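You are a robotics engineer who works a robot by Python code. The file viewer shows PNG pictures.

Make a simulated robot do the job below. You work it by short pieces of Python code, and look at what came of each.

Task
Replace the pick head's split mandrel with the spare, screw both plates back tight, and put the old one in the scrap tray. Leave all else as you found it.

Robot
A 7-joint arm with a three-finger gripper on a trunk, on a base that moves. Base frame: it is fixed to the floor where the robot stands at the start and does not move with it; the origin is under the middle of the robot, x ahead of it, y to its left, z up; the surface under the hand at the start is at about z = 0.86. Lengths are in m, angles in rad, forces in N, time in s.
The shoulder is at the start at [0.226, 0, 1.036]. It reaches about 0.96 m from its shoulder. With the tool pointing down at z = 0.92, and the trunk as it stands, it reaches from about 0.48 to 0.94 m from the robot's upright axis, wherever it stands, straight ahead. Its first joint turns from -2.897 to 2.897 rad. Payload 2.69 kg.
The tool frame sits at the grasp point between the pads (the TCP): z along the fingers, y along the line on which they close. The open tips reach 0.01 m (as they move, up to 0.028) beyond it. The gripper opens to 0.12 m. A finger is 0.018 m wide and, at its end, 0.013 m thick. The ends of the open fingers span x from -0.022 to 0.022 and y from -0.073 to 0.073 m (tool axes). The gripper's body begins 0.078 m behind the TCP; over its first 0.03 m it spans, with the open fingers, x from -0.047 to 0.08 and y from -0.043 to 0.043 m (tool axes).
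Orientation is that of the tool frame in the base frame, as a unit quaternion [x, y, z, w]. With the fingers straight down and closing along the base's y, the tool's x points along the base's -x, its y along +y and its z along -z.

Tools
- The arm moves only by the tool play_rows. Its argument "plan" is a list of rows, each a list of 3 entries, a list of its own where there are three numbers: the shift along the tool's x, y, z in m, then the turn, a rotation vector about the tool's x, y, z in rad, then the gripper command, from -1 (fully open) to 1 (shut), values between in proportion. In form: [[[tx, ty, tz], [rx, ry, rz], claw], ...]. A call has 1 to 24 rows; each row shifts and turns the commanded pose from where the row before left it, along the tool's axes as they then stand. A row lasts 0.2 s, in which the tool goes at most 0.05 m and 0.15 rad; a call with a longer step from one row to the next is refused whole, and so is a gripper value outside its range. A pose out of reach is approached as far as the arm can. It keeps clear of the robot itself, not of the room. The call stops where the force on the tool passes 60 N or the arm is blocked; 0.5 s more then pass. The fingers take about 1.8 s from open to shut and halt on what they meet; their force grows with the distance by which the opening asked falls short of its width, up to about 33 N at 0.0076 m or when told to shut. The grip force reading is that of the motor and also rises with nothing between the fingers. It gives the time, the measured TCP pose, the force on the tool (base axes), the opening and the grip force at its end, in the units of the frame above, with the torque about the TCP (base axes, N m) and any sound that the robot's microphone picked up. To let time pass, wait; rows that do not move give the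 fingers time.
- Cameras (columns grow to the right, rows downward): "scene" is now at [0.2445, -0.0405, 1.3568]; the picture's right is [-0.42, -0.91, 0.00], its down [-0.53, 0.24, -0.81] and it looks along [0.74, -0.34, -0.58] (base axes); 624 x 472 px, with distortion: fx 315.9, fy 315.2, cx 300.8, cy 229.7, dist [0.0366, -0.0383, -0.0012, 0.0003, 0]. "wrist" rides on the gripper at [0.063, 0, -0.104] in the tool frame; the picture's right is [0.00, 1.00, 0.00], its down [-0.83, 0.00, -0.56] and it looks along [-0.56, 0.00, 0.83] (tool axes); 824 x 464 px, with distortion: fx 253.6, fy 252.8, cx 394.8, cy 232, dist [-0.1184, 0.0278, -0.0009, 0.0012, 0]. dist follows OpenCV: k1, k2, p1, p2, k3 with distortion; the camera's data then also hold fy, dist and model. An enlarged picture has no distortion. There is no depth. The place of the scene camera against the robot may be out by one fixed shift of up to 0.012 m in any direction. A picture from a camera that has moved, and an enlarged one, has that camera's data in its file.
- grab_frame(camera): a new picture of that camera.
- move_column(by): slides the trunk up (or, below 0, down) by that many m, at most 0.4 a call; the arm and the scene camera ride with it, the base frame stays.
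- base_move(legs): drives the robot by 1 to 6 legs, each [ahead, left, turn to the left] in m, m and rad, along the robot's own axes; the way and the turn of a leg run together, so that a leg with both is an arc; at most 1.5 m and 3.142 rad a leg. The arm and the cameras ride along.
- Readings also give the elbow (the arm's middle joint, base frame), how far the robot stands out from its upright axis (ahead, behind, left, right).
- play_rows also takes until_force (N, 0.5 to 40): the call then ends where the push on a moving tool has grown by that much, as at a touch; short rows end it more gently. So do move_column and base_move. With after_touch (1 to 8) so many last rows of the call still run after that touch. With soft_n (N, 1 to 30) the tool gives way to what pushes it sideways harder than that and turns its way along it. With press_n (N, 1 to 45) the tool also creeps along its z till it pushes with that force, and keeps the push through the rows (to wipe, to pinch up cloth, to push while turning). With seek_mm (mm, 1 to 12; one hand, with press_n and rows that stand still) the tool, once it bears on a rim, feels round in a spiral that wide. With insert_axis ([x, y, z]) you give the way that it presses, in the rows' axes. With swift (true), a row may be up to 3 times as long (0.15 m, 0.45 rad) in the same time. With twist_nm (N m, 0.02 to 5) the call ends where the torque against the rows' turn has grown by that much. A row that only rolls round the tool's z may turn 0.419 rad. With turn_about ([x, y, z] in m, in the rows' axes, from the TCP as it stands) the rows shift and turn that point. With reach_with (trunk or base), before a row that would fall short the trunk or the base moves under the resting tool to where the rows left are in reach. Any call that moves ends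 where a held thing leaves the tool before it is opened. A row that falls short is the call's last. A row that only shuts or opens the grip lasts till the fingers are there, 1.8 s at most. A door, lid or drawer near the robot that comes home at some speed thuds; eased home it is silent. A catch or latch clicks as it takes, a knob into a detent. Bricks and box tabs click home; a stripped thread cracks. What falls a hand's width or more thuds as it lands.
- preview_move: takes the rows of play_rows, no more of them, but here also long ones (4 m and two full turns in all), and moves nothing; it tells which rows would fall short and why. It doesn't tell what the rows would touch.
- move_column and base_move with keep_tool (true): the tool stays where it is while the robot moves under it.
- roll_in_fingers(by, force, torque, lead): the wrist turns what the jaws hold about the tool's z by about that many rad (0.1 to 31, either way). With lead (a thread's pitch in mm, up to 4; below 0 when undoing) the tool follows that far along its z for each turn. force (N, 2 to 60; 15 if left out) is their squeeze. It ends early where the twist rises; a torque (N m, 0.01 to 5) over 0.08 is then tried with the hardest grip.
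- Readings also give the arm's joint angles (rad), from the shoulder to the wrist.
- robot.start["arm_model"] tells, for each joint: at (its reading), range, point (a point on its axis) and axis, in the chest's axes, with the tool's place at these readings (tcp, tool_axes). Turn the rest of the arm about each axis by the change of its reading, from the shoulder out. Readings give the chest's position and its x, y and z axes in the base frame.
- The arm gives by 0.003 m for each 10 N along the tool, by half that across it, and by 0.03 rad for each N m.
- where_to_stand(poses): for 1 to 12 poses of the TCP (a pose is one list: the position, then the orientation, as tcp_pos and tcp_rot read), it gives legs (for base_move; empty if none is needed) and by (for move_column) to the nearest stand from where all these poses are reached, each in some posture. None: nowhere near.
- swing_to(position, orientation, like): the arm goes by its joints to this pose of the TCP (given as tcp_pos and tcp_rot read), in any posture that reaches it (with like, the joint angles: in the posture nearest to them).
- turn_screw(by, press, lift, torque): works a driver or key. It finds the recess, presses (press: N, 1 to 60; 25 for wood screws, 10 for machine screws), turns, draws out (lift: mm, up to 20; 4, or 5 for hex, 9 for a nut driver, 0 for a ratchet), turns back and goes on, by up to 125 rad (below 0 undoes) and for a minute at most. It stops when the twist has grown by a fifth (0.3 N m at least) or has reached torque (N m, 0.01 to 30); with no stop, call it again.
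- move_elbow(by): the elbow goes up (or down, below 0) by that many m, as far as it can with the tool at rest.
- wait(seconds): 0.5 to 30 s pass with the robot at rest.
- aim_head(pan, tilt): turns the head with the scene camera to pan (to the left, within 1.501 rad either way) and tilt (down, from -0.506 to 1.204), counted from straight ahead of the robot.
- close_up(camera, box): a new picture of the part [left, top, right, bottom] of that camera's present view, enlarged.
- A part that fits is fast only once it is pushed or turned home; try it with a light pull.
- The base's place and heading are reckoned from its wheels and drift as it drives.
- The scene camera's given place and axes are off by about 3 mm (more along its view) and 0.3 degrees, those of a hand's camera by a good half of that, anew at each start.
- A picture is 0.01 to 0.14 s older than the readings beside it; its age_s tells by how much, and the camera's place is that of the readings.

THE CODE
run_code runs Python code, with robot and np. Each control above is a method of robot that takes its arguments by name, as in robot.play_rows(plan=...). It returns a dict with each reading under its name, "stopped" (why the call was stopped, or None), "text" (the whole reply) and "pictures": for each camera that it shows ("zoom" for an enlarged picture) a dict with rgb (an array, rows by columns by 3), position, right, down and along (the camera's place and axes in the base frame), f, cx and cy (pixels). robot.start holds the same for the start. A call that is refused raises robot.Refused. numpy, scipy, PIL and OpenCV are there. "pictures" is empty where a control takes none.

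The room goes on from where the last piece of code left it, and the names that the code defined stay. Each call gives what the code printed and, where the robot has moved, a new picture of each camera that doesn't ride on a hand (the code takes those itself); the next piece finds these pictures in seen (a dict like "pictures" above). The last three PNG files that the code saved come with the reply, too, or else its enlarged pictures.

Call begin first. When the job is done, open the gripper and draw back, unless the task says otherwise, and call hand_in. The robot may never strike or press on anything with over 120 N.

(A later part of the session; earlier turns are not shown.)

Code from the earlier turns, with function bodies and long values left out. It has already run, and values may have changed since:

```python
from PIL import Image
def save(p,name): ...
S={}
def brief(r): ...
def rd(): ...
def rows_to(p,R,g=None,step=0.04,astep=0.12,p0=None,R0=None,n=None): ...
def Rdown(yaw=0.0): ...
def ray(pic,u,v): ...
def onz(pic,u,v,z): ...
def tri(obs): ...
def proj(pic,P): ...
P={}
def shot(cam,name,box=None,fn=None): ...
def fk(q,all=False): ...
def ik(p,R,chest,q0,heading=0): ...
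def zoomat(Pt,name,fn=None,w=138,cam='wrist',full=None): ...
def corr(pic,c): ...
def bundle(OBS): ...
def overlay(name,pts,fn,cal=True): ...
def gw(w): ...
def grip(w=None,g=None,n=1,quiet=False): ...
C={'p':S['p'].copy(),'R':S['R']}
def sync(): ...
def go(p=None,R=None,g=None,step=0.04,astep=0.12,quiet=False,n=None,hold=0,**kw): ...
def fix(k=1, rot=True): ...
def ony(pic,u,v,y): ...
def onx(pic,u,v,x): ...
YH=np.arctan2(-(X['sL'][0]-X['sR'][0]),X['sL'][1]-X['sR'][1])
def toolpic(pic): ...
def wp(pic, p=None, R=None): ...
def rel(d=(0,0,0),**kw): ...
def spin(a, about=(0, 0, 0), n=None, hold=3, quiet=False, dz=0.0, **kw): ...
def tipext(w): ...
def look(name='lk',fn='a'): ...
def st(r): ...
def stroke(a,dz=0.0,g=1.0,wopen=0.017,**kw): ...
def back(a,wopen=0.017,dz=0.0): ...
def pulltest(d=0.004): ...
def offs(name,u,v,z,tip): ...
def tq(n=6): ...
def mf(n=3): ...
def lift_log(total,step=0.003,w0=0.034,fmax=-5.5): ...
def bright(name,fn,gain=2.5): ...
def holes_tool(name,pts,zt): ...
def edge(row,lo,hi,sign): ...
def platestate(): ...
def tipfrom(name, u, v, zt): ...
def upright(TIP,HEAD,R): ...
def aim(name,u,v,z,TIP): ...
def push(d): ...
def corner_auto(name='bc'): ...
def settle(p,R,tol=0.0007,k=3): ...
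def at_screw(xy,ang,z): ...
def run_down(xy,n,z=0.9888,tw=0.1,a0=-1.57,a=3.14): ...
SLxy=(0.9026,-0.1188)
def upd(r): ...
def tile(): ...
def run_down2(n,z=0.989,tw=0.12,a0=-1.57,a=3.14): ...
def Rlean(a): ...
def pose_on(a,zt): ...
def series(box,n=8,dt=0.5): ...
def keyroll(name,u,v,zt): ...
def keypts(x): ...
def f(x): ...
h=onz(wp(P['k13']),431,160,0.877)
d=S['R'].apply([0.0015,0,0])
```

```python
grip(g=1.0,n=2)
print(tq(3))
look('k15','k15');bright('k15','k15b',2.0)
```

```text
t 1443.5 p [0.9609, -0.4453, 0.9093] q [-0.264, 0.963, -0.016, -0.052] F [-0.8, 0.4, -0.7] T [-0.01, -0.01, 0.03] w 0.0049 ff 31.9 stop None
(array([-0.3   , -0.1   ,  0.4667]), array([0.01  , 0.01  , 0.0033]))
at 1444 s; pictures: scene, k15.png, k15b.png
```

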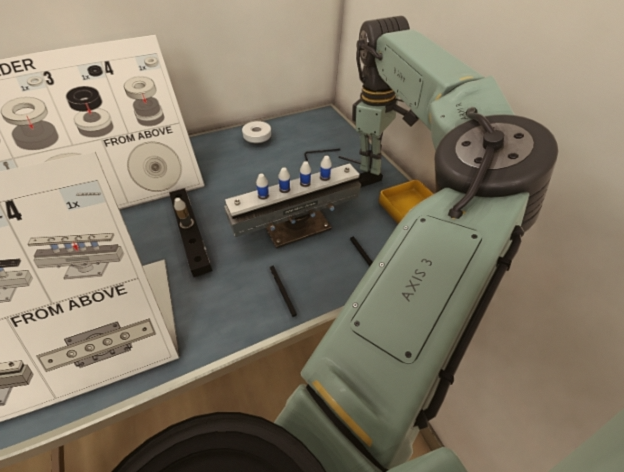

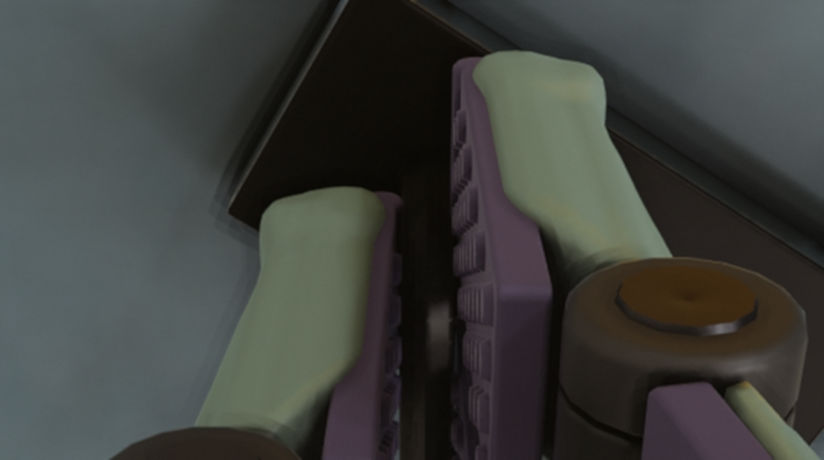

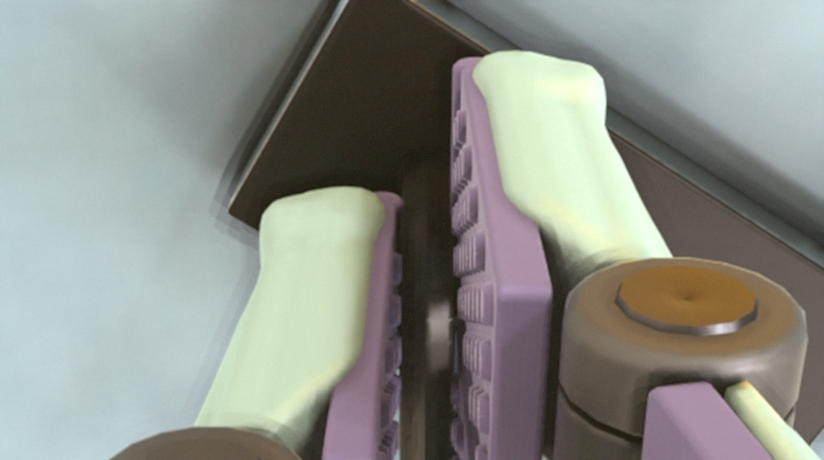

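```python
print(S['p'],S['R'].as_quat())
for i in range(6):
    rel(S['R'].apply([0,0,-0.004]),hold=1)
    if np.linalg.norm(S['r']['contact_force'])>5: break
look('k16','k16');bright('k16','k16b',2.0)
shot('scene','s1',[340,125,410,185],'s1')
```

```text
[ 0.9609 -0.4453  0.9093] [-0.264  0.963 -0.016 -0.052]
t 1445.2 p [0.9611, -0.445, 0.9145] q [-0.263, 0.963, -0.018, -0.051] F [0.5, -1.6, 0.2] T [-0.07, -0.09, 0.02] w 0.0049 ff 31.8 stop None
t 1445.7 p [0.9618, -0.4443, 0.9189] q [-0.262, 0.963, -0.017, -0.053] F [-0.4, -1.0, -1.9] T [0.0, 0.04, 0.03] w 0.0049 ff 31.8 stop None
t 1446.2 p [0.9624, -0.4447, 0.9227] q [-0.263, 0.963, -0.018, -0.052] F [-0.6, -2.5, -0.7] T [-0.08, 0.01, 0.04] w 0.0049 ff 31.6 stop None
t 1446.7 p [0.9633, -0.4419, 0.9282] q [-0.264, 0.963, -0.016, -0.052] F [-0.8, 0.1, -0.6] T [0.02, 0.0, -0.01] w 0.0049 ff 32.1 stop None
t 1447.1 p [0.9616, -0.4454, 0.9313] q [-0.262, 0.963, -0.016, -0.052] F [-1.0, 0.2, 0.2] T [-0.02, -0.01, -0.05] w 0.0049 ff 31.5 stop None
t 1447.7 p [0.9616, -0.4444, 0.9336] q [-0.263, 0.963, -0.016, -0.052] F [-0.1, 0.7, -0.2] T [0.02, 0.01, 0.03] w 0.0049 ff 32.0 stop None
at 1448 s; pictures: scene, k16.png, k16b.png, s1.png
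```

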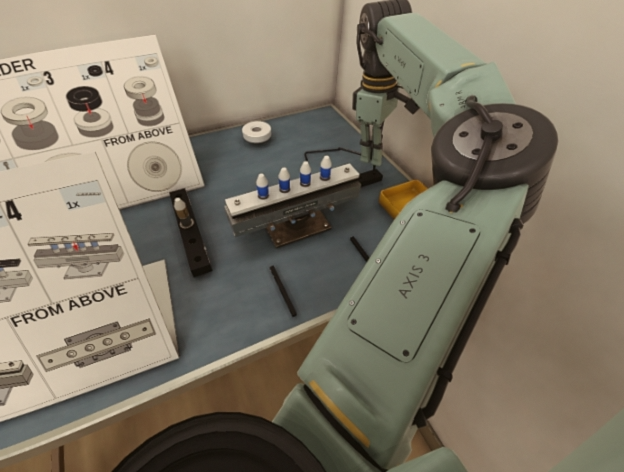

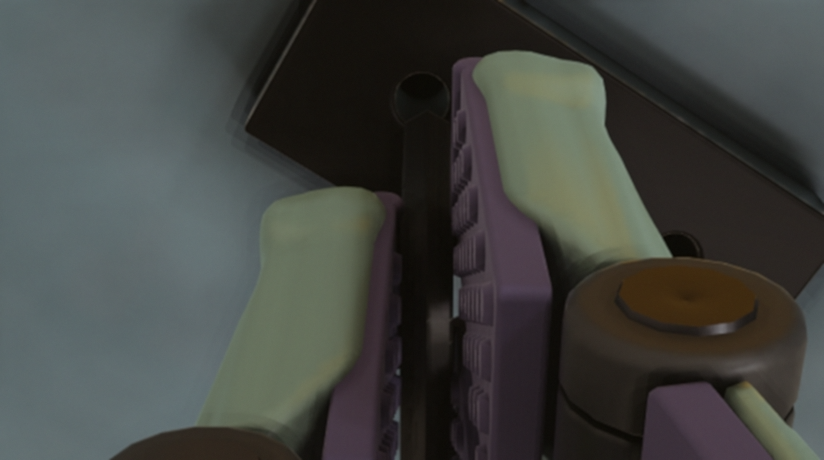

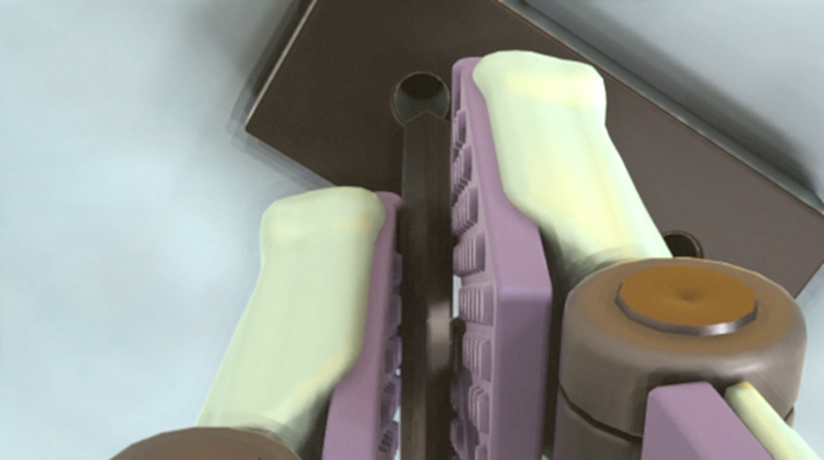

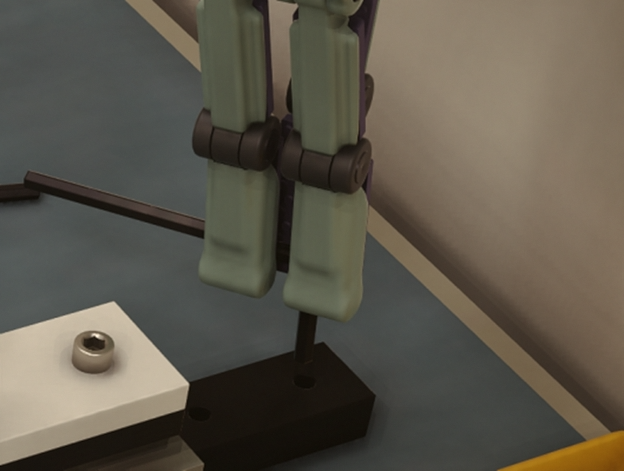

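```python
t=onz(toolpic(P['k16']),427,111,0.0505);print('tip vertex in tool',t)
sync()
go([0.96,-0.44,1.0])
go([0.95,-0.40,1.08],R=Rdown(-2*np.pi+0.56))
go([0.93,-0.27,1.085])
go(R=Rdown(-4.2))
go([0.905,-0.16,1.085],R=Rdown(-2.618+YH),hold=2)
print(S['r'].get('joint_angles',S['r'].keys()))
look('k17','k17')
```

```text
tip vertex in tool [0.0087 0.     0.0505]
t 1448.6 p [0.9605, -0.4409, 1.0009] q [-0.263, 0.963, -0.017, -0.051] F [-0.9, 0.4, 0.1] T [-0.01, 0.02, -0.05] w 0.0049 ff 31.7 stop None
t 1449.9 p [0.9526, -0.3991, 1.0799] q [-0.277, 0.961, 0.0, 0.0] F [-0.7, -0.3, 0.8] T [-0.05, 0.03, 0.0] w 0.0049 ff 31.4 stop None
t 1451.2 p [0.9317, -0.2685, 1.0854] q [-0.275, 0.961, -0.001, 0.001] F [0.8, -0.1, -1.3] T [0.0, 0.0, 0.02] w 0.0049 ff 31.8 stop None
t 1454.2 p [0.9316, -0.2684, 1.0851] q [0.863, -0.505, -0.001, 0.0] F [0.4, -0.2, 0.0] T [0.0, 0.0, 0.04] w 0.0049 ff 31.5 stop None
t 1457.4 p [0.9056, -0.1608, 1.0848] q [0.968, 0.25, 0.0, 0.0] F [1.0, -0.4, -1.0] T [0.04, 0.02, 0.01] w 0.0049 ff 31.7 stop None
dict_keys(['stopped', 'text', 'time_s', 'tcp_pos', 'tcp_rot', 'contact_force', 'mean force', 'wrist_torque', 'width', 'finger_force', 'joint angles', 'elbow', "joints allow a turn about the tool's z of", 'trunk travel left (down, up)', 'robot x, y, heading', 'stands out', 'chest position', 'chest axes', 'head pan, tilt', 'pictures'])
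at 1457 s; pictures: scene, k17.png
```

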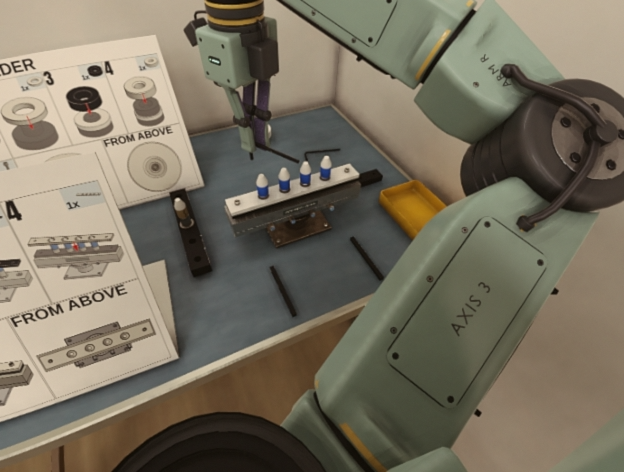

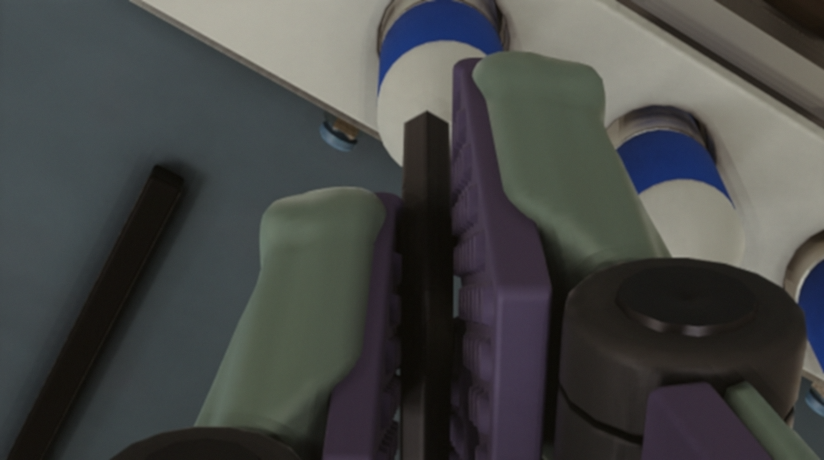

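```python
KT3=np.array([0.0059,0.0,0.0505])
print(S['r']['joint angles'],S['r']["joints allow a turn about the tool's z of"])
RL=Rdown(-2.618+YH)
pL=np.r_[SLxy,0.9665]-RL.apply(KT3)
go(pL+[0,0,0.06]);go(pL+[0,0,0.012],step=0.015,hold=2);fix()
look('k18','k18')
shot('scene','s2',[205,150,285,210],'s2')
shot('scene','s3',[217,178,257,208],'s3')
```

```text
[1.33, 1.951, -1.138, 1.717, -1.105, 1.909, 0.052] [0.349, -2.967]
t 1458.1 p [0.899, -0.1219, 1.0774] q [0.969, 0.248, -0.001, 0.002] F [0.5, 0.1, -0.2] T [0.0, -0.02, -0.04] w 0.0049 ff 31.1 stop None
t 1459.3 p [0.8968, -0.1232, 1.0299] q [0.969, 0.248, 0.0, 0.001] F [0.2, -0.2, -0.2] T [-0.01, 0.04, 0.01] w 0.0049 ff 31.8 stop None
err mm [ 1.6629  1.3555 -0.6   ] rot [-0.0014 -0.0024  0.0041]
at 1460 s; pictures: scene, k18.png, s2.png, s3.png
```

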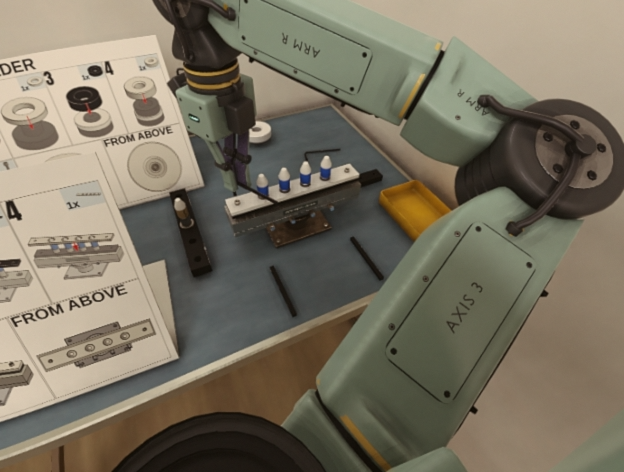

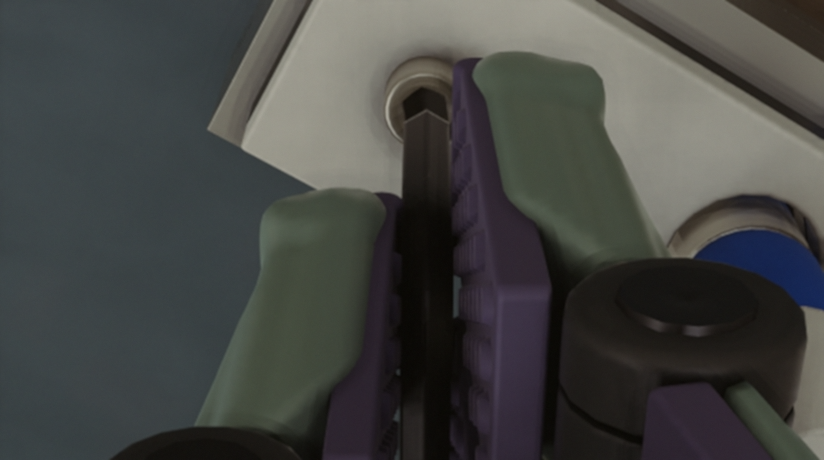

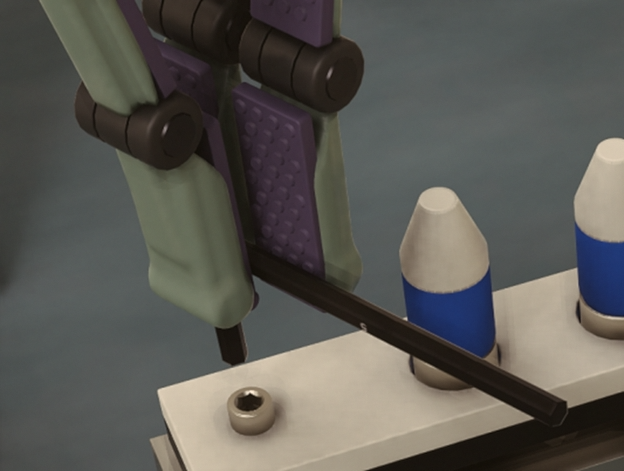

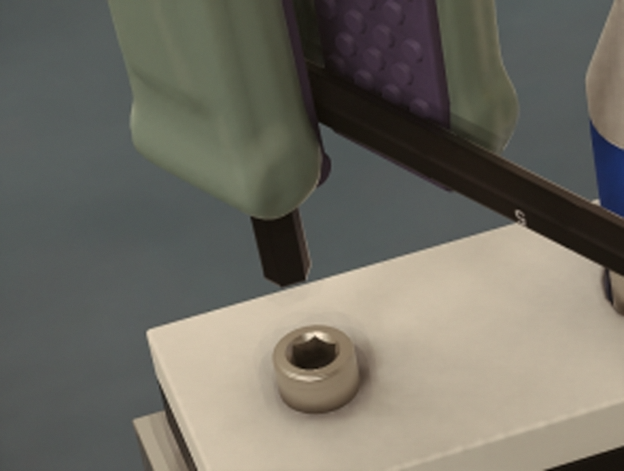

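```python
print(S['r']['text'])
def onplane(pic,u,v,p0,n):
    o,d=ray(pic,u,v);return o+d*np.dot(p0-o,n)/np.dot(d,n)
hs=onz(P['s2'],251,401,0.9665);print('screw by scene',hs)
off=np.r_[SLxy,0.9665]-hs;print(off)
n=S['R'].apply([0,1,0])
for uv in [(233,357),(258,262),(400,333),(557,411)]:
    q=onplane(P['s2'],*uv,S['p']-off,n)+off
    print(uv,q,S['R'].inv().apply(q-S['p']))
h=onz(wp(P['k18']),422,106,0.9665);print('socket by wrist',h,S['R'].inv().apply(h-S['p']))
```

```text
time_s: 1459.8
tcp_pos: [0.8991, -0.1203, 1.0284]
tcp_rot: [0.969, 0.248, -0.001, 0.001]
contact_force: [0.0, 0.1, -0.9]
wrist_torque: [0.01, 0.01, -0.02]
width: 0.0049
finger_force: 32.1
joint angles: [1.323, 1.899, -1.194, 1.894, -1.129, 1.801, 0.187]
elbow: [0.6133, -0.3145, 1.1675]
joints allow a turn about the tool's z of: [0.698, -3.142]
trunk travel left (down, up): [-0.615, -0.002]
robot x, y, heading: [0.2692, -0.0024, 0.005]
stands out: [0.711, 0.306, 0.306, 0.392]
chest position: [0.3947, 0.0011, 1.039]
chest axes: [[1.0, 0.0049, -0.0001], [-0.0049, 1.0, 0.0], [0.0001, 0.0, 1.0]]
head pan, tilt: [-0.452, 0.848]
screw by scene [ 0.9031 -0.109   0.9665]
[-0.0005 -0.0098  0.    ]
(233, 357) [ 0.9047 -0.1173  0.9783] [0.0065 0.     0.0501]
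(258, 262) [ 0.8923 -0.124   1.0117] [-0.0077  0.      0.0167]
(400, 333) [ 0.859  -0.1423  1.0125] [-0.0457  0.      0.016 ]
(557, 411) [ 0.8244 -0.1612  1.0134] [-0.0851  0.      0.0152]
socket by wrist [ 0.9034 -0.1175  0.9665] [ 0.0052 -0.0005  0.0619]
at 1460 s; pictures: none, as the robot has not moved
```

```python
KT3=np.array([0.0062,0.0,0.050])
pr=robot.preview_move(plan=[[[0,0,0],[0,0,0.4],1]]*6);print(pr['text'])
d=S['R'].apply([0.0052-KT3[0],-0.0005,0]);d[2]=-0.008
tgt=S['p']+d;print(tgt)
go(tgt,step=0.004,hold=3);print((S['p']-tgt)*1000)
look('k19','k19')
shot('scene','s3',[217,178,257,208],'s3')
```

```text
every row is in reach
[ 0.898  -0.1203  1.0204]
t 1461.1 p [0.8997, -0.1184, 1.0198] q [0.969, 0.248, 0.0, 0.001] F [0.2, 0.0, -0.8] T [-0.03, -0.01, 0.01] w 0.0049 ff 31.7 stop None
[ 1.7172  1.9419 -0.6   ]
at 1461 s; pictures: scene, k19.png, s3.png
```

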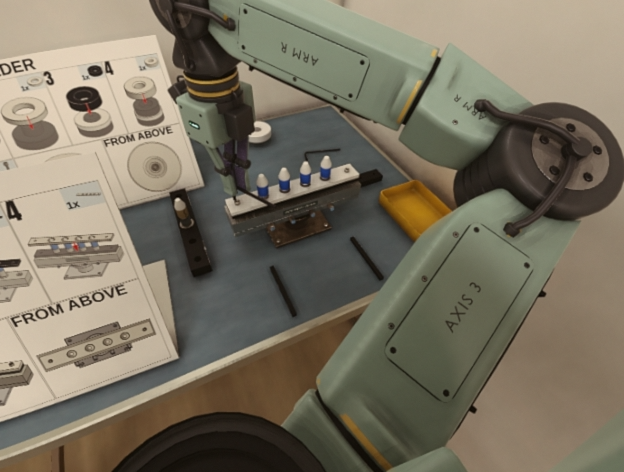

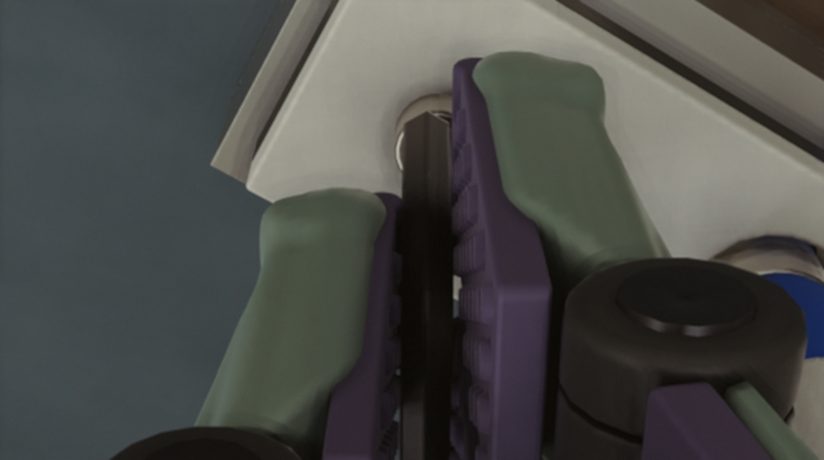

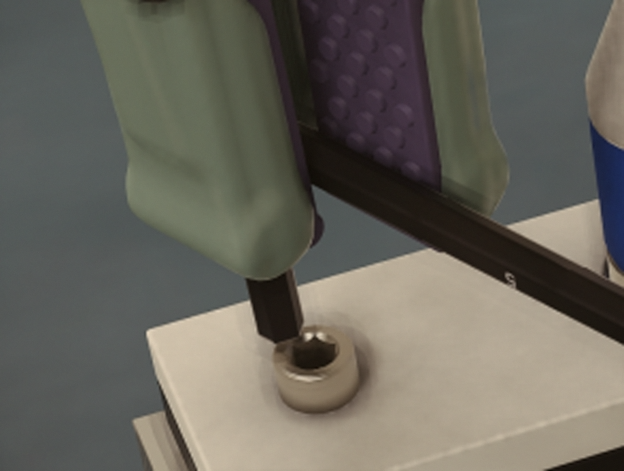

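```python
def to(tgt,k=3,tol=0.0006):
    for i in range(k):
        e=np.array(tgt)-S['p']
        if np.linalg.norm(e)<tol: break
        rel(e,hold=3,quiet=True)
    print('at',S['p'],'err mm',(S['p']-tgt)*1000)
to([0.898,-0.1203,1.0195])
look('k19','k19')
shot('scene','s3',[217,178,257,208],'s3')
```

```text
at [ 0.899  -0.1197  1.0188] err mm [ 1.   0.6 -0.7]
at 1464 s; pictures: scene, k19.png, s3.png
```

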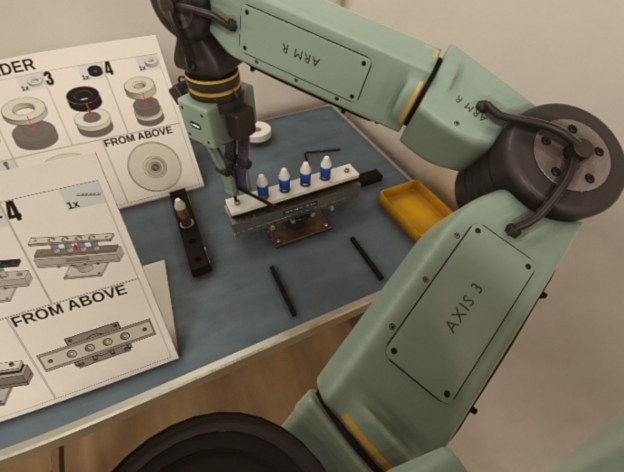

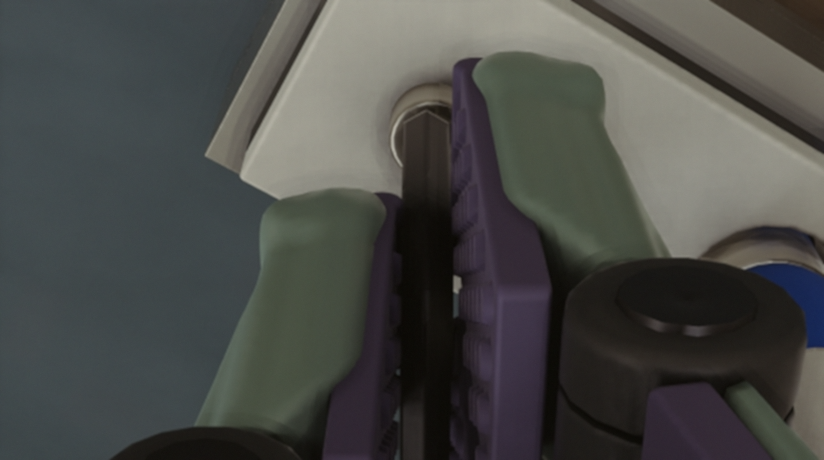

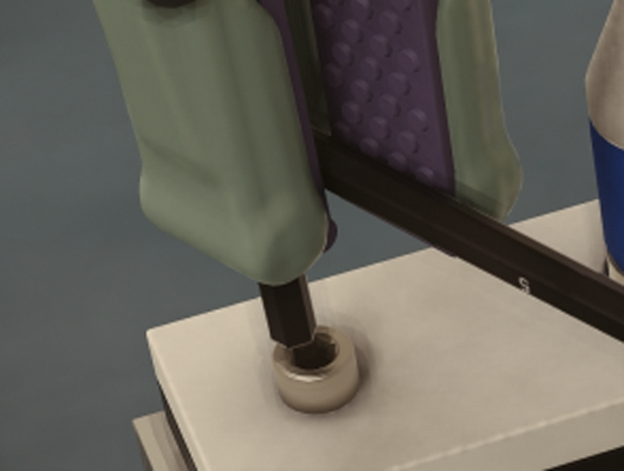

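```python
d=S['R'].apply([-0.0006,0.0002,0]);d[2]=-0.007
r=rel(d,step=0.001,until_force=3)
print(r['text'][:400])
print(tq(3),S['p'])
look('k20','k20')
shot('scene','s3',[217,178,257,208],'s3')
```

```text
t 1465.7 p [0.8988, -0.1204, 1.0167] q [0.968, 0.249, 0.0, 0.001] F [-0.7, 0.0, -0.6] T [-0.04, -0.02, 0.0] w 0.0049 ff 31.5 stop stopped in row 7: the force on the tool changed by as much as was asked; the commanded pose now lies on the row's line, as far along as the tool got
time_s: 1465.7
tcp_pos: [0.8988, -0.1204, 1.0167]
tcp_rot: [0.968, 0.249, 0.0, 0.001]
contact_force: [-0.7, 0.0, -0.6]
wrist_torque: [-0.04, -0.02, 0.0]
width: 0.0049
finger_force: 31.5
joint angles: [1.328, 1.885, -1.21, 1.915, -1.145, 1.785, 0.194]
elbow: [0.6121, -0.3167, 1.161]
joints allow a turn about the tool's z of: [0.698, -3.142]
trunk travel left (down, up): [-0.616, -0.003]
robot x, y,
(array([-0.3333, -0.1333, -0.3   ]), array([-0.01  , -0.01  ,  0.0033])) [ 0.8984 -0.1205  1.0179]
at 1467 s; pictures: scene, k20.png, s3.png
```

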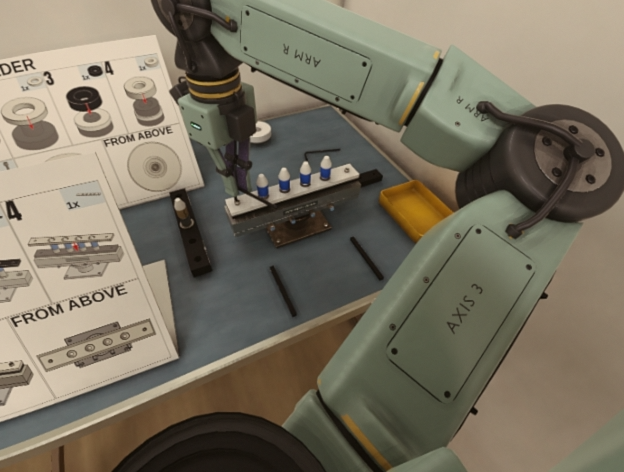

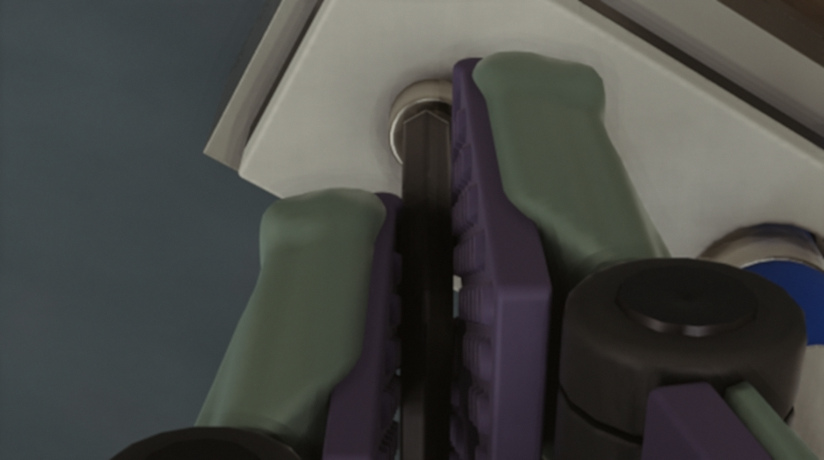

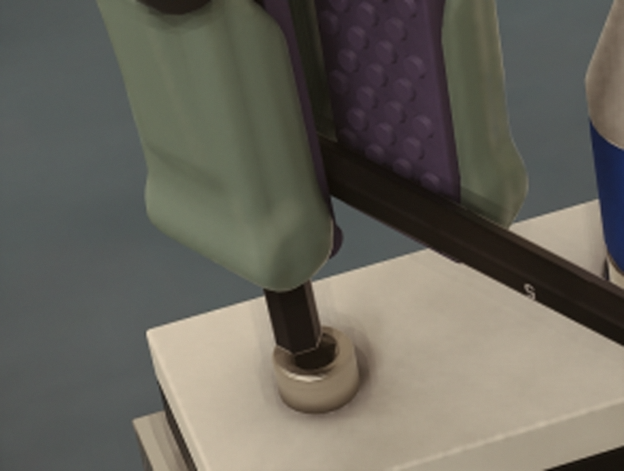

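```python
import cv2
def hexpts(c,R,r,ph=0): return [c+R.apply([r*np.cos(ph+k*np.pi/3),r*np.sin(ph+k*np.pi/3),0]) for k in range(6)]
def overlay(pic,polys,crop,fn,sc=5,gain=1.8):
    l,t,r,b=crop
    im=np.clip(255*(pic['rgb'][t:b,l:r]/255.*gain)**0.8,0,255).astype(np.uint8)
    im=cv2.resize(im,None,fx=sc,fy=sc,interpolation=cv2.INTER_CUBIC)
    for pts,col in polys:
        uv=np.array([[(proj(pic,p)[0]-l+0.5)*sc,(proj(pic,p)[1]-t+0.5)*sc] for p in pts])
        cv2.polylines(im,[np.round(uv).astype(np.int32)],True,col,1)
    Image.fromarray(im).save(fn+'.png')
sh=np.array([0.9034,-0.1175,0.9665])
hs=onz(P['s3'],314,353,0.9665);off=sh-hs;print(off)
tip=S['p']+S['R'].apply(KT3)
circ=lambda c,r:[c+[r*np.cos(a),r*np.sin(a),0] for a in np.linspace(0,2*np.pi,40)]
polys=lambda o:[(hexpts(tip-o,S['R'],0.00289),(255,0,0)),(hexpts(tip-o+[0,0,0.008],S['R'],0.00289),(255,128,0)),(circ(sh-o,0.0043),(0,255,0)),(hexpts(sh-o,S['R'],0.0029),(0,255,255))]
overlay(P['s3'],polys(off),[240,270,380,420],'o1')
overlay(wp(P['k20']),polys(0*off),[360,60,500,200],'o2')
print(tip)
```

```text
[ 0.0003 -0.0088  0.    ]
[ 0.9039 -0.1176  0.9679]
at 1467 s; pictures: o1.png, o2.png
```

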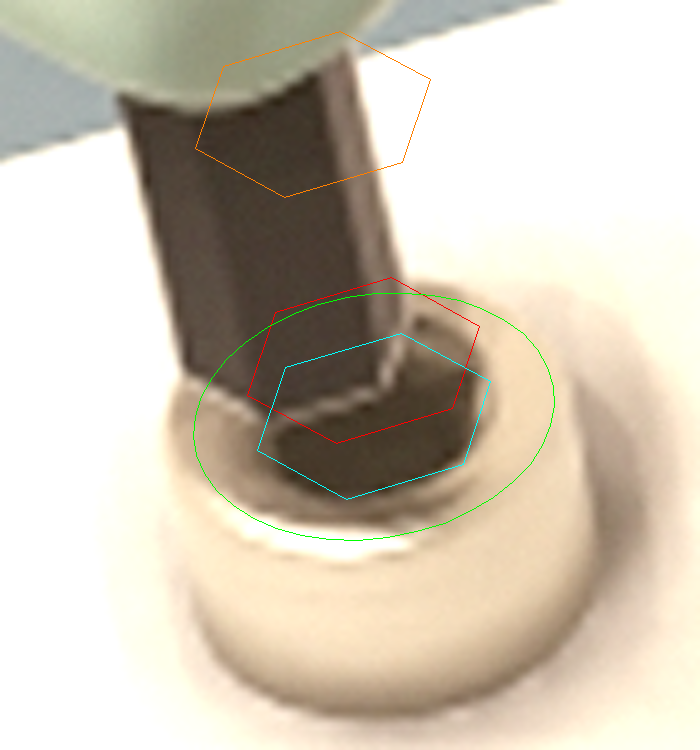

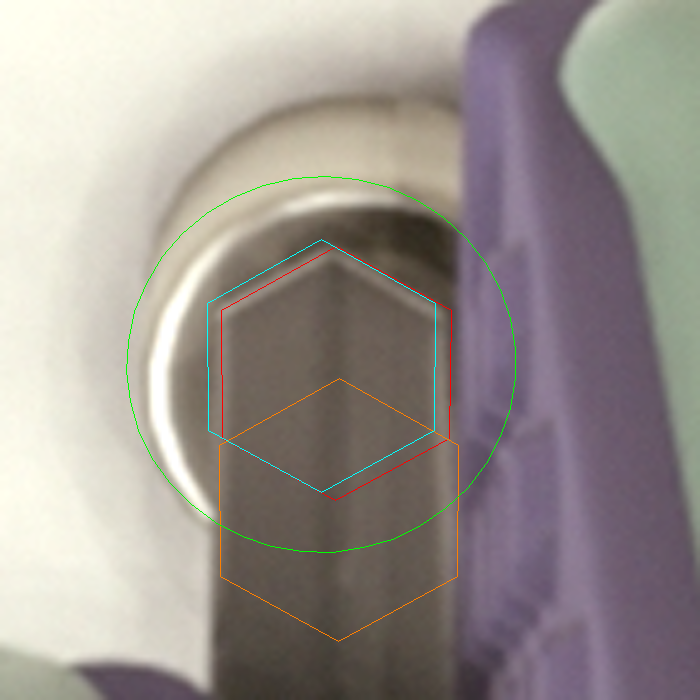

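```python
to([0.8975,-0.1217,1.018],k=4,tol=0.0005)
r=rel([0,0,-0.006],step=0.001,until_force=4)
print(mf(),S['p'])
look('k20','k20')
shot('scene','s3',[217,178,257,208],'s3')
```

```text
at [ 0.8979 -0.1212  1.0169] err mm [ 0.4  0.5 -1.1]
t 1471.9 p [0.8964, -0.1228, 1.0169] q [0.969, 0.249, -0.001, 0.001] F [0.1, 0.5, 0.0] T [-0.03, 0.0, 0.0] w 0.0049 ff 31.8 stop stopped in row 6: the force on the tool changed by as much as was asked; the commanded pose now lies on the row's line, as far along as the tool got
[ 0.05 -0.17 -0.02] [ 0.896  -0.1217  1.0178]
at 1473 s; pictures: scene, k20.png, s3.png
```

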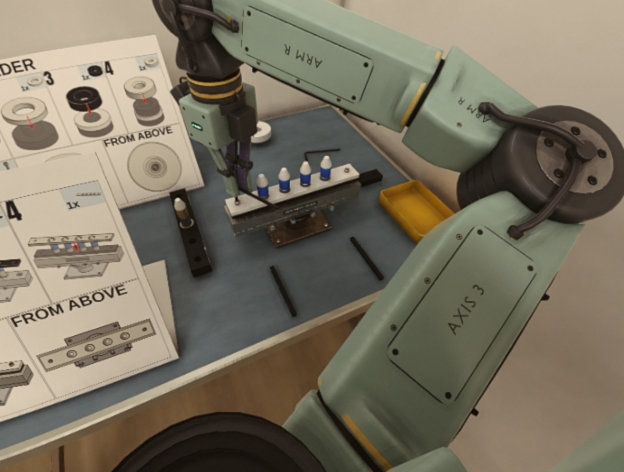

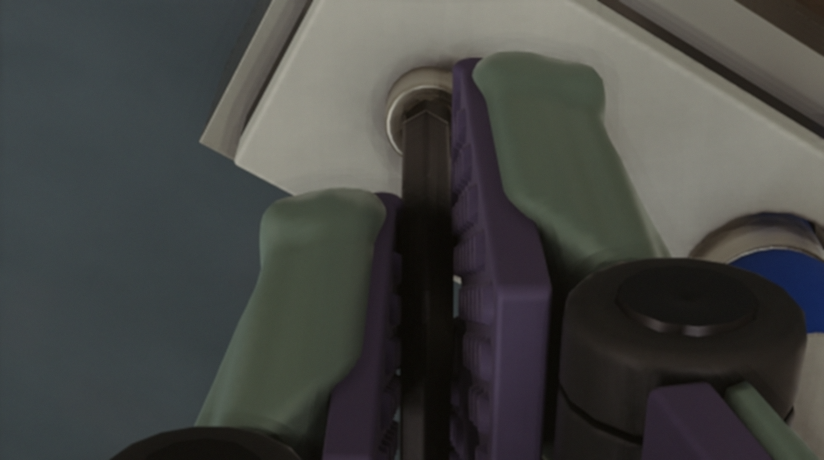

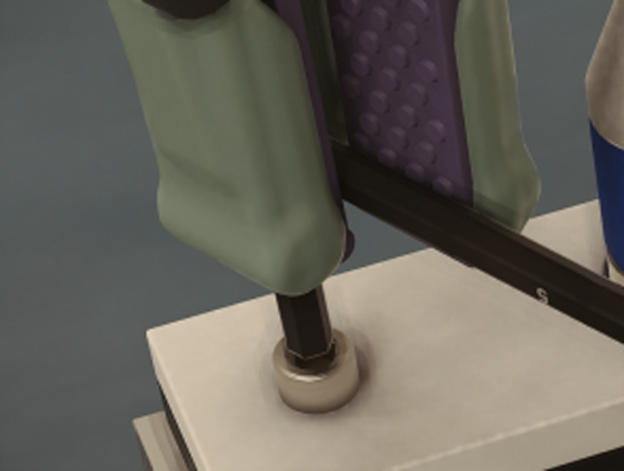

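```python
to([0.8973,-0.1216,1.0178],k=3,tol=0.0007)
r=upd(robot.play_rows(plan=[[[0,0,0],[0,0,0],1.0]]*6,press_n=6,seek_mm=2))
print(r['text'][:900]);sync()
look('k20','k20')
shot('scene','s3',[217,178,257,208],'s3')
```

```text
at [ 0.8968 -0.1219  1.0172] err mm [-0.5 -0.3 -0.6]
time_s: 1488.0
tcp_pos: [0.8963, -0.1222, 1.0126]
tcp_rot: [0.964, 0.265, 0.009, 0.004]
contact_force: [0.7, -0.2, 0.0]
mean force: [-0.22, -0.63, 5.51]
wrist_torque: [0.01, 0.02, 0.06]
width: 0.0049
finger_force: 31.4
joint angles: [1.344, 1.873, -1.204, 1.943, -1.162, 1.772, 0.168]
elbow: [0.6079, -0.3208, 1.1573]
joints allow a turn about the tool's z of: [0.873, -3.142]
the tool went since the first touch: [-0.0013, -0.0001, -0.0028]
trunk travel left (down, up): [-0.616, -0.003]
robot x, y, heading: [0.2691, -0.0024, 0.005]
stands out: [0.705, 0.306, 0.306, 0.397]
chest position: [0.3946, 0.0011, 1.039]
chest axes: [[1.0, 0.0049, -0.0001], [-0.0049, 1.0, 0.0], [0.0001, 0.0, 1.0]]
head pan, tilt: [-0.452, 0.848]
stopped in row 6: it sank and bears again, or is held from two sides; the commanded pose is now the measured one
at 1488 s; pictures: scene, k20.png, s3.png
```

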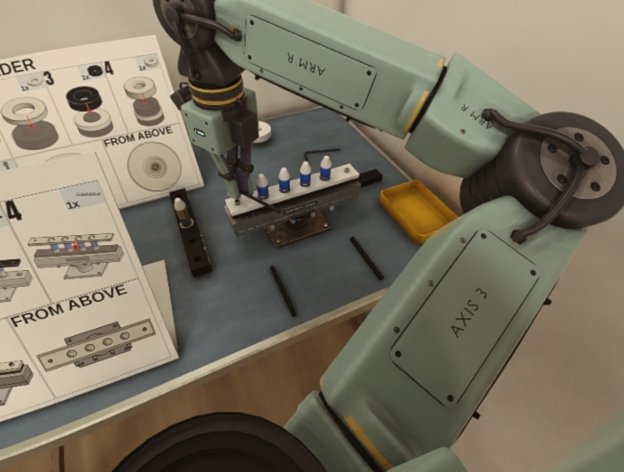

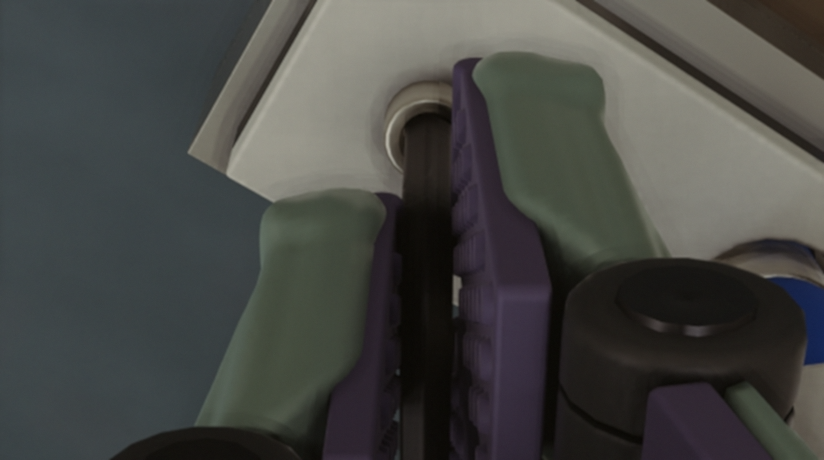

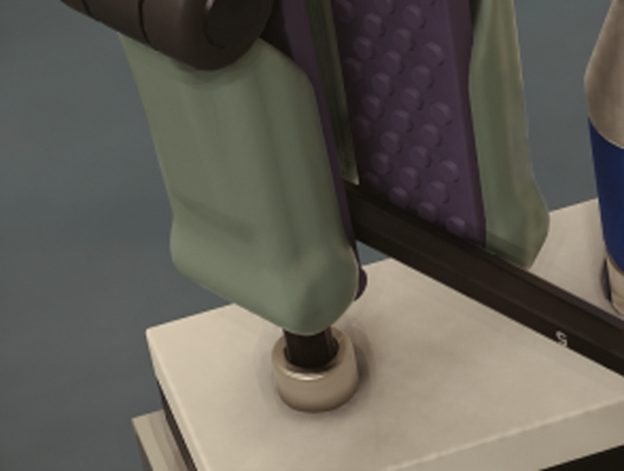

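```python
def yaw(R=None):
    x=(S['R'] if R is None else R).apply([-1,0,0]);return np.degrees(np.arctan2(x[1],x[0]))
def tlog(tag=''):
    F,T=tq(3)
    tip=S['R'].apply(KT3);Ts=T-np.cross(tip,F)
    print(tag,'yaw %.1f'%yaw(),'cmd %.1f'%yaw(C['R']),'tip',np.round(S['p']+tip,4),'F',np.round(F,1),'Ttip',np.round(Ts,3),'w',S['r']['width'],'ff',S['r']['finger_force'],[l for l in S['r']['text'].split('\n') if 'sound' in l or 'heard' in l])
    return F,Ts
tlog('start')
spin(0.0001,about=KT3,dz=0.001,n=1,hold=1,quiet=True);tlog('press')
for i in range(4):
    r=spin(0.08,about=KT3,n=2,hold=1,quiet=True,twist_nm=0.4)
    F,T=tlog(str(r.get('stopped'))[:30])
    if abs(T[2])>0.45 or np.hypot(F[0],F[1])>10: break
look('k21','k21')
shot('scene','s3',[217,178,257,208],'s3')
```

```text
start yaw -149.4 cmd -149.3 tip [ 0.9019 -0.1183  0.9654] F [-0.   0.3 -0.1] Ttip [-0.02  -0.009  0.004] w 0.0049 ff 32.0 []
press yaw -149.4 cmd -149.3 tip [ 0.9022 -0.119   0.9654] F [0.1 0.6 2.3] Ttip [-0.029 -0.009 -0.   ] w 0.0049 ff 31.6 []
None yaw -153.9 cmd -153.8 tip [ 0.9023 -0.1192  0.9651] F [-1.3 -2.3 -0.2] Ttip [0.03  0.009 0.105] w 0.0049 ff 31.9 []
None yaw -158.5 cmd -158.4 tip [ 0.9019 -0.1183  0.9648] F [-1.  -2.2  0.5] Ttip [0.004 0.026 0.112] w 0.0049 ff 31.7 []
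None yaw -162.7 cmd -163.0 tip [ 0.902  -0.1183  0.9648] F [-1.5 -1.8  0.1] Ttip [0.013 0.021 0.103] w 0.0049 ff 32.1 []
None yaw -167.6 cmd -167.6 tip [ 0.9027 -0.1188  0.9636] F [-0.5 -0.6  0.1] Ttip [-0.009  0.016  0.123] w 0.0049 ff 32.1 []
at 1498 s; pictures: scene, k21.png, s3.png
```

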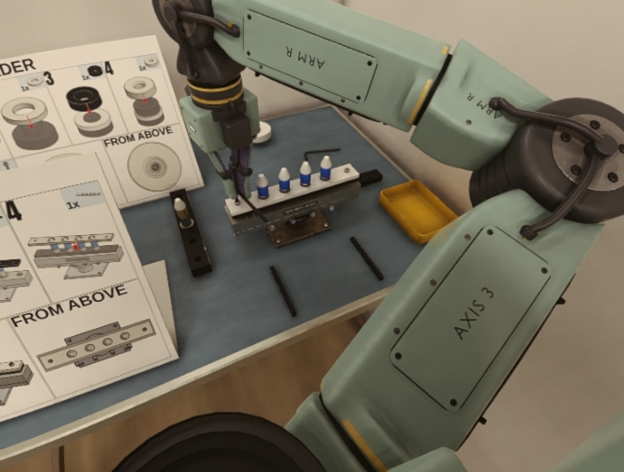

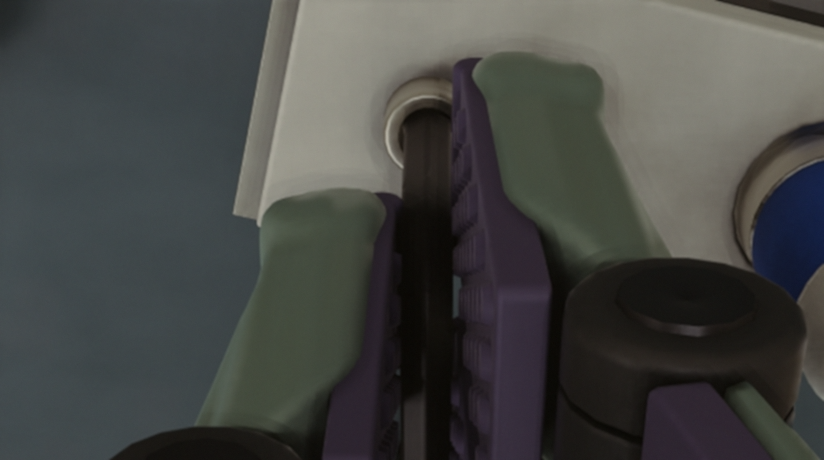

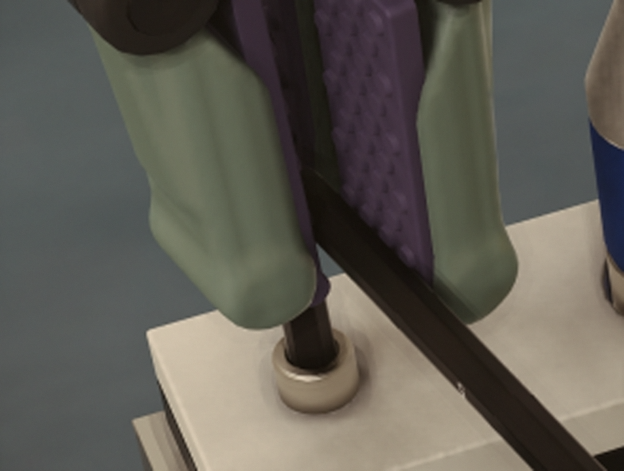

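```python
def pspin(a,n,press=6,tw=None,hold=1):
    rows=[[[0,0,0],[0,0,float(a/n)],1.0]]*n+[[[0,0,0],[0,0,0],1.0]]*hold
    kw=dict(press_n=press,turn_about=[float(x) for x in KT3])
    if tw: kw['twist_nm']=tw
    r=upd(robot.play_rows(plan=rows,**kw));sync()
    tip=S['R'].apply(KT3);F=np.array(r['contact_force']);T=np.array(r['wrist_torque'])-np.cross(tip,F)
    print('yaw %.1f'%yaw(),'tip',np.round(S['p']+tip,4),'F',F,'Ttip',np.round(T,3),'w',r['width'],'ff',r['finger_force'],'stop',r['stopped'],[l for l in r['text'].split('\n') if 'sound' in l or 'heard' in l])
    return r,F,T
r,F,T=pspin(0.0001,2,hold=4)
print(r['text'])
for i in range(4):
    r,F,T=pspin(0.1,2,tw=0.4)
    if abs(T[2])>0.45 or np.hypot(F[0],F[1])>10: break
look('k21','k21')
shot('scene','s3',[217,178,257,208],'s3')
```

```text
yaw -167.6 tip [ 0.9027 -0.1187  0.9635] F [-0.1 -0.2  7.2] Ttip [-0.05   0.027  0.091] w 0.0049 ff 31.7 stop None []
time_s: 1499.7
tcp_pos: [0.8955, -0.1201, 1.0134]
tcp_rot: [0.994, 0.108, 0.011, 0.001]
contact_force: [-0.1, -0.2, 7.2]
mean force: [-0.62, -0.64, 5.38]
wrist_torque: [-0.05, -0.02, 0.09]
width: 0.0049
finger_force: 31.7
joint angles: [1.363, 1.92, -1.229, 1.944, -1.129, 1.723, 0.469]
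elbow: [0.5972, -0.3184, 1.1726]
joints allow a turn about the tool's z of: [0.524, -3.491]
trunk travel left (down, up): [-0.616, -0.003]
robot x, y, heading: [0.2692, -0.0024, 0.005]
stands out: [0.71, 0.306, 0.306, 0.395]
chest position: [0.3942, 0.0012, 1.0392]
chest axes: [[1.0, 0.0049, 0.0006], [-0.0049, 1.0, 0.0], [-0.0006, 0.0, 1.0]]
head pan, tilt: [-0.452, 0.848]
yaw -173.3 tip [ 0.9016 -0.1186  0.9634] F [ 0.  -0.4  4. ] Ttip [-0.002 -0.001  0.193] w 0.0049 ff 31.6 stop None []
yaw -179.0 tip [ 0.9008 -0.119   0.964 ] F [-0.6 -0.2  7.4] Ttip [-0.001  0.075  0.191] w 0.0049 ff 31.3 stop None []
yaw 175.3 tip [ 0.9008 -0.1191  0.9639] F [-0.3  0.2  7.3] Ttip [-0.036  0.027  0.139] w 0.0049 ff 31.5 stop None []
yaw 169.7 tip [ 0.9011 -0.1182  0.9637] F [ 0.1 -0.8  4.6] Ttip [-0.004  0.018  0.216] w 0.0049 ff 31.9 stop None []
at 1503 s; pictures: scene, k21.png, s3.png
```

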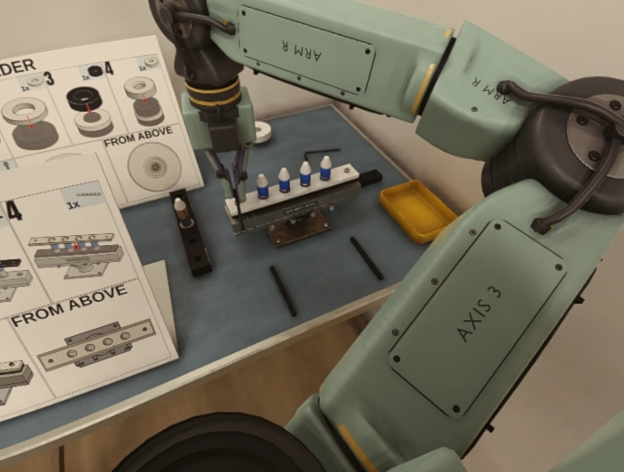

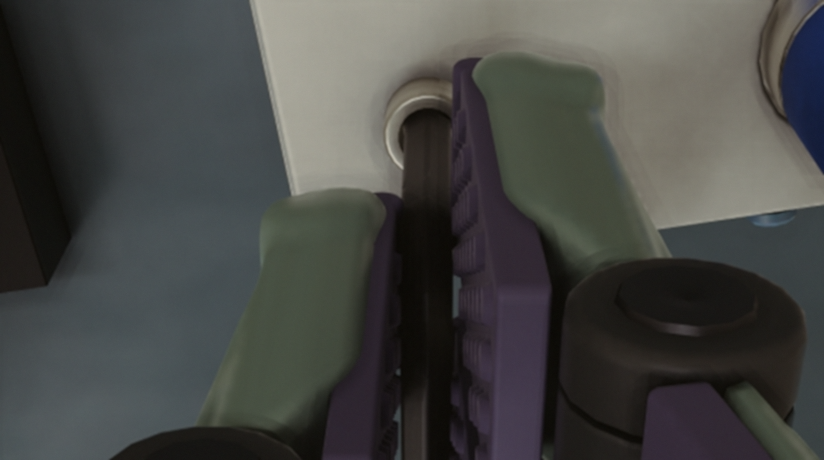

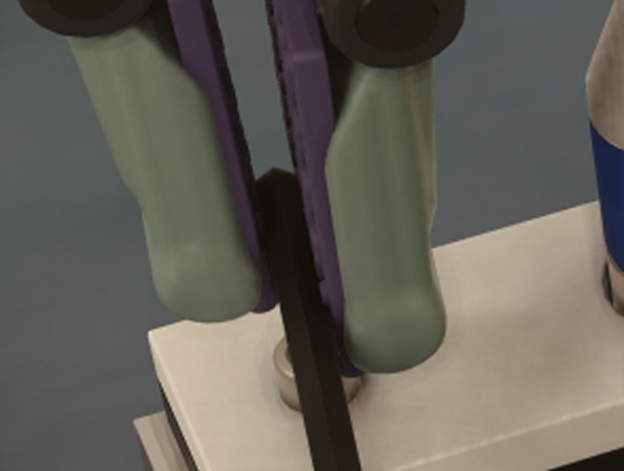

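```python
for i in range(8):
    r,F,T=pspin(0.1,2,tw=0.4)
    if abs(T[2])>0.55 or np.hypot(F[0],F[1])>10 or r['width']>0.0058 or r['stopped']: break
print(S['R'].apply([0,0,1]),S['r']['joint angles'])
look('k21','k21')
shot('scene','s3',[217,178,257,208],'s3')
```

```text
yaw 163.9 tip [ 0.9009 -0.1191  0.9629] F [0.2 0.8 6.4] Ttip [-0.058  0.064  0.204] w 0.0049 ff 31.5 stop None []
yaw 158.3 tip [ 0.9023 -0.1204  0.9637] F [ 0.3 -0.1  3.3] Ttip [0.013 0.078 0.22 ] w 0.0049 ff 32.0 stop None []
yaw 152.7 tip [ 0.9021 -0.119   0.9649] F [-0.2  0.4  6.2] Ttip [-0.001  0.031  0.238] w 0.0049 ff 31.3 stop None []
yaw 151.8 tip [ 0.9021 -0.1189  0.9648] F [ 0.1  0.5 -3.8] Ttip [-0.037 -0.02   0.056] w 0.0049 ff 31.7 stop stopped in row 3: the arm was blocked (upper arm on the robot's body); the commanded pose is now the measured one []
[ 0.0199 -0.0029 -0.9998] [1.393, 2.044, -1.299, 1.946, -1.049, 1.613, 1.134]
at 1508 s; hardest press of base, trunk or arm so far: 64 N; pictures: scene, k21.png, s3.png
```

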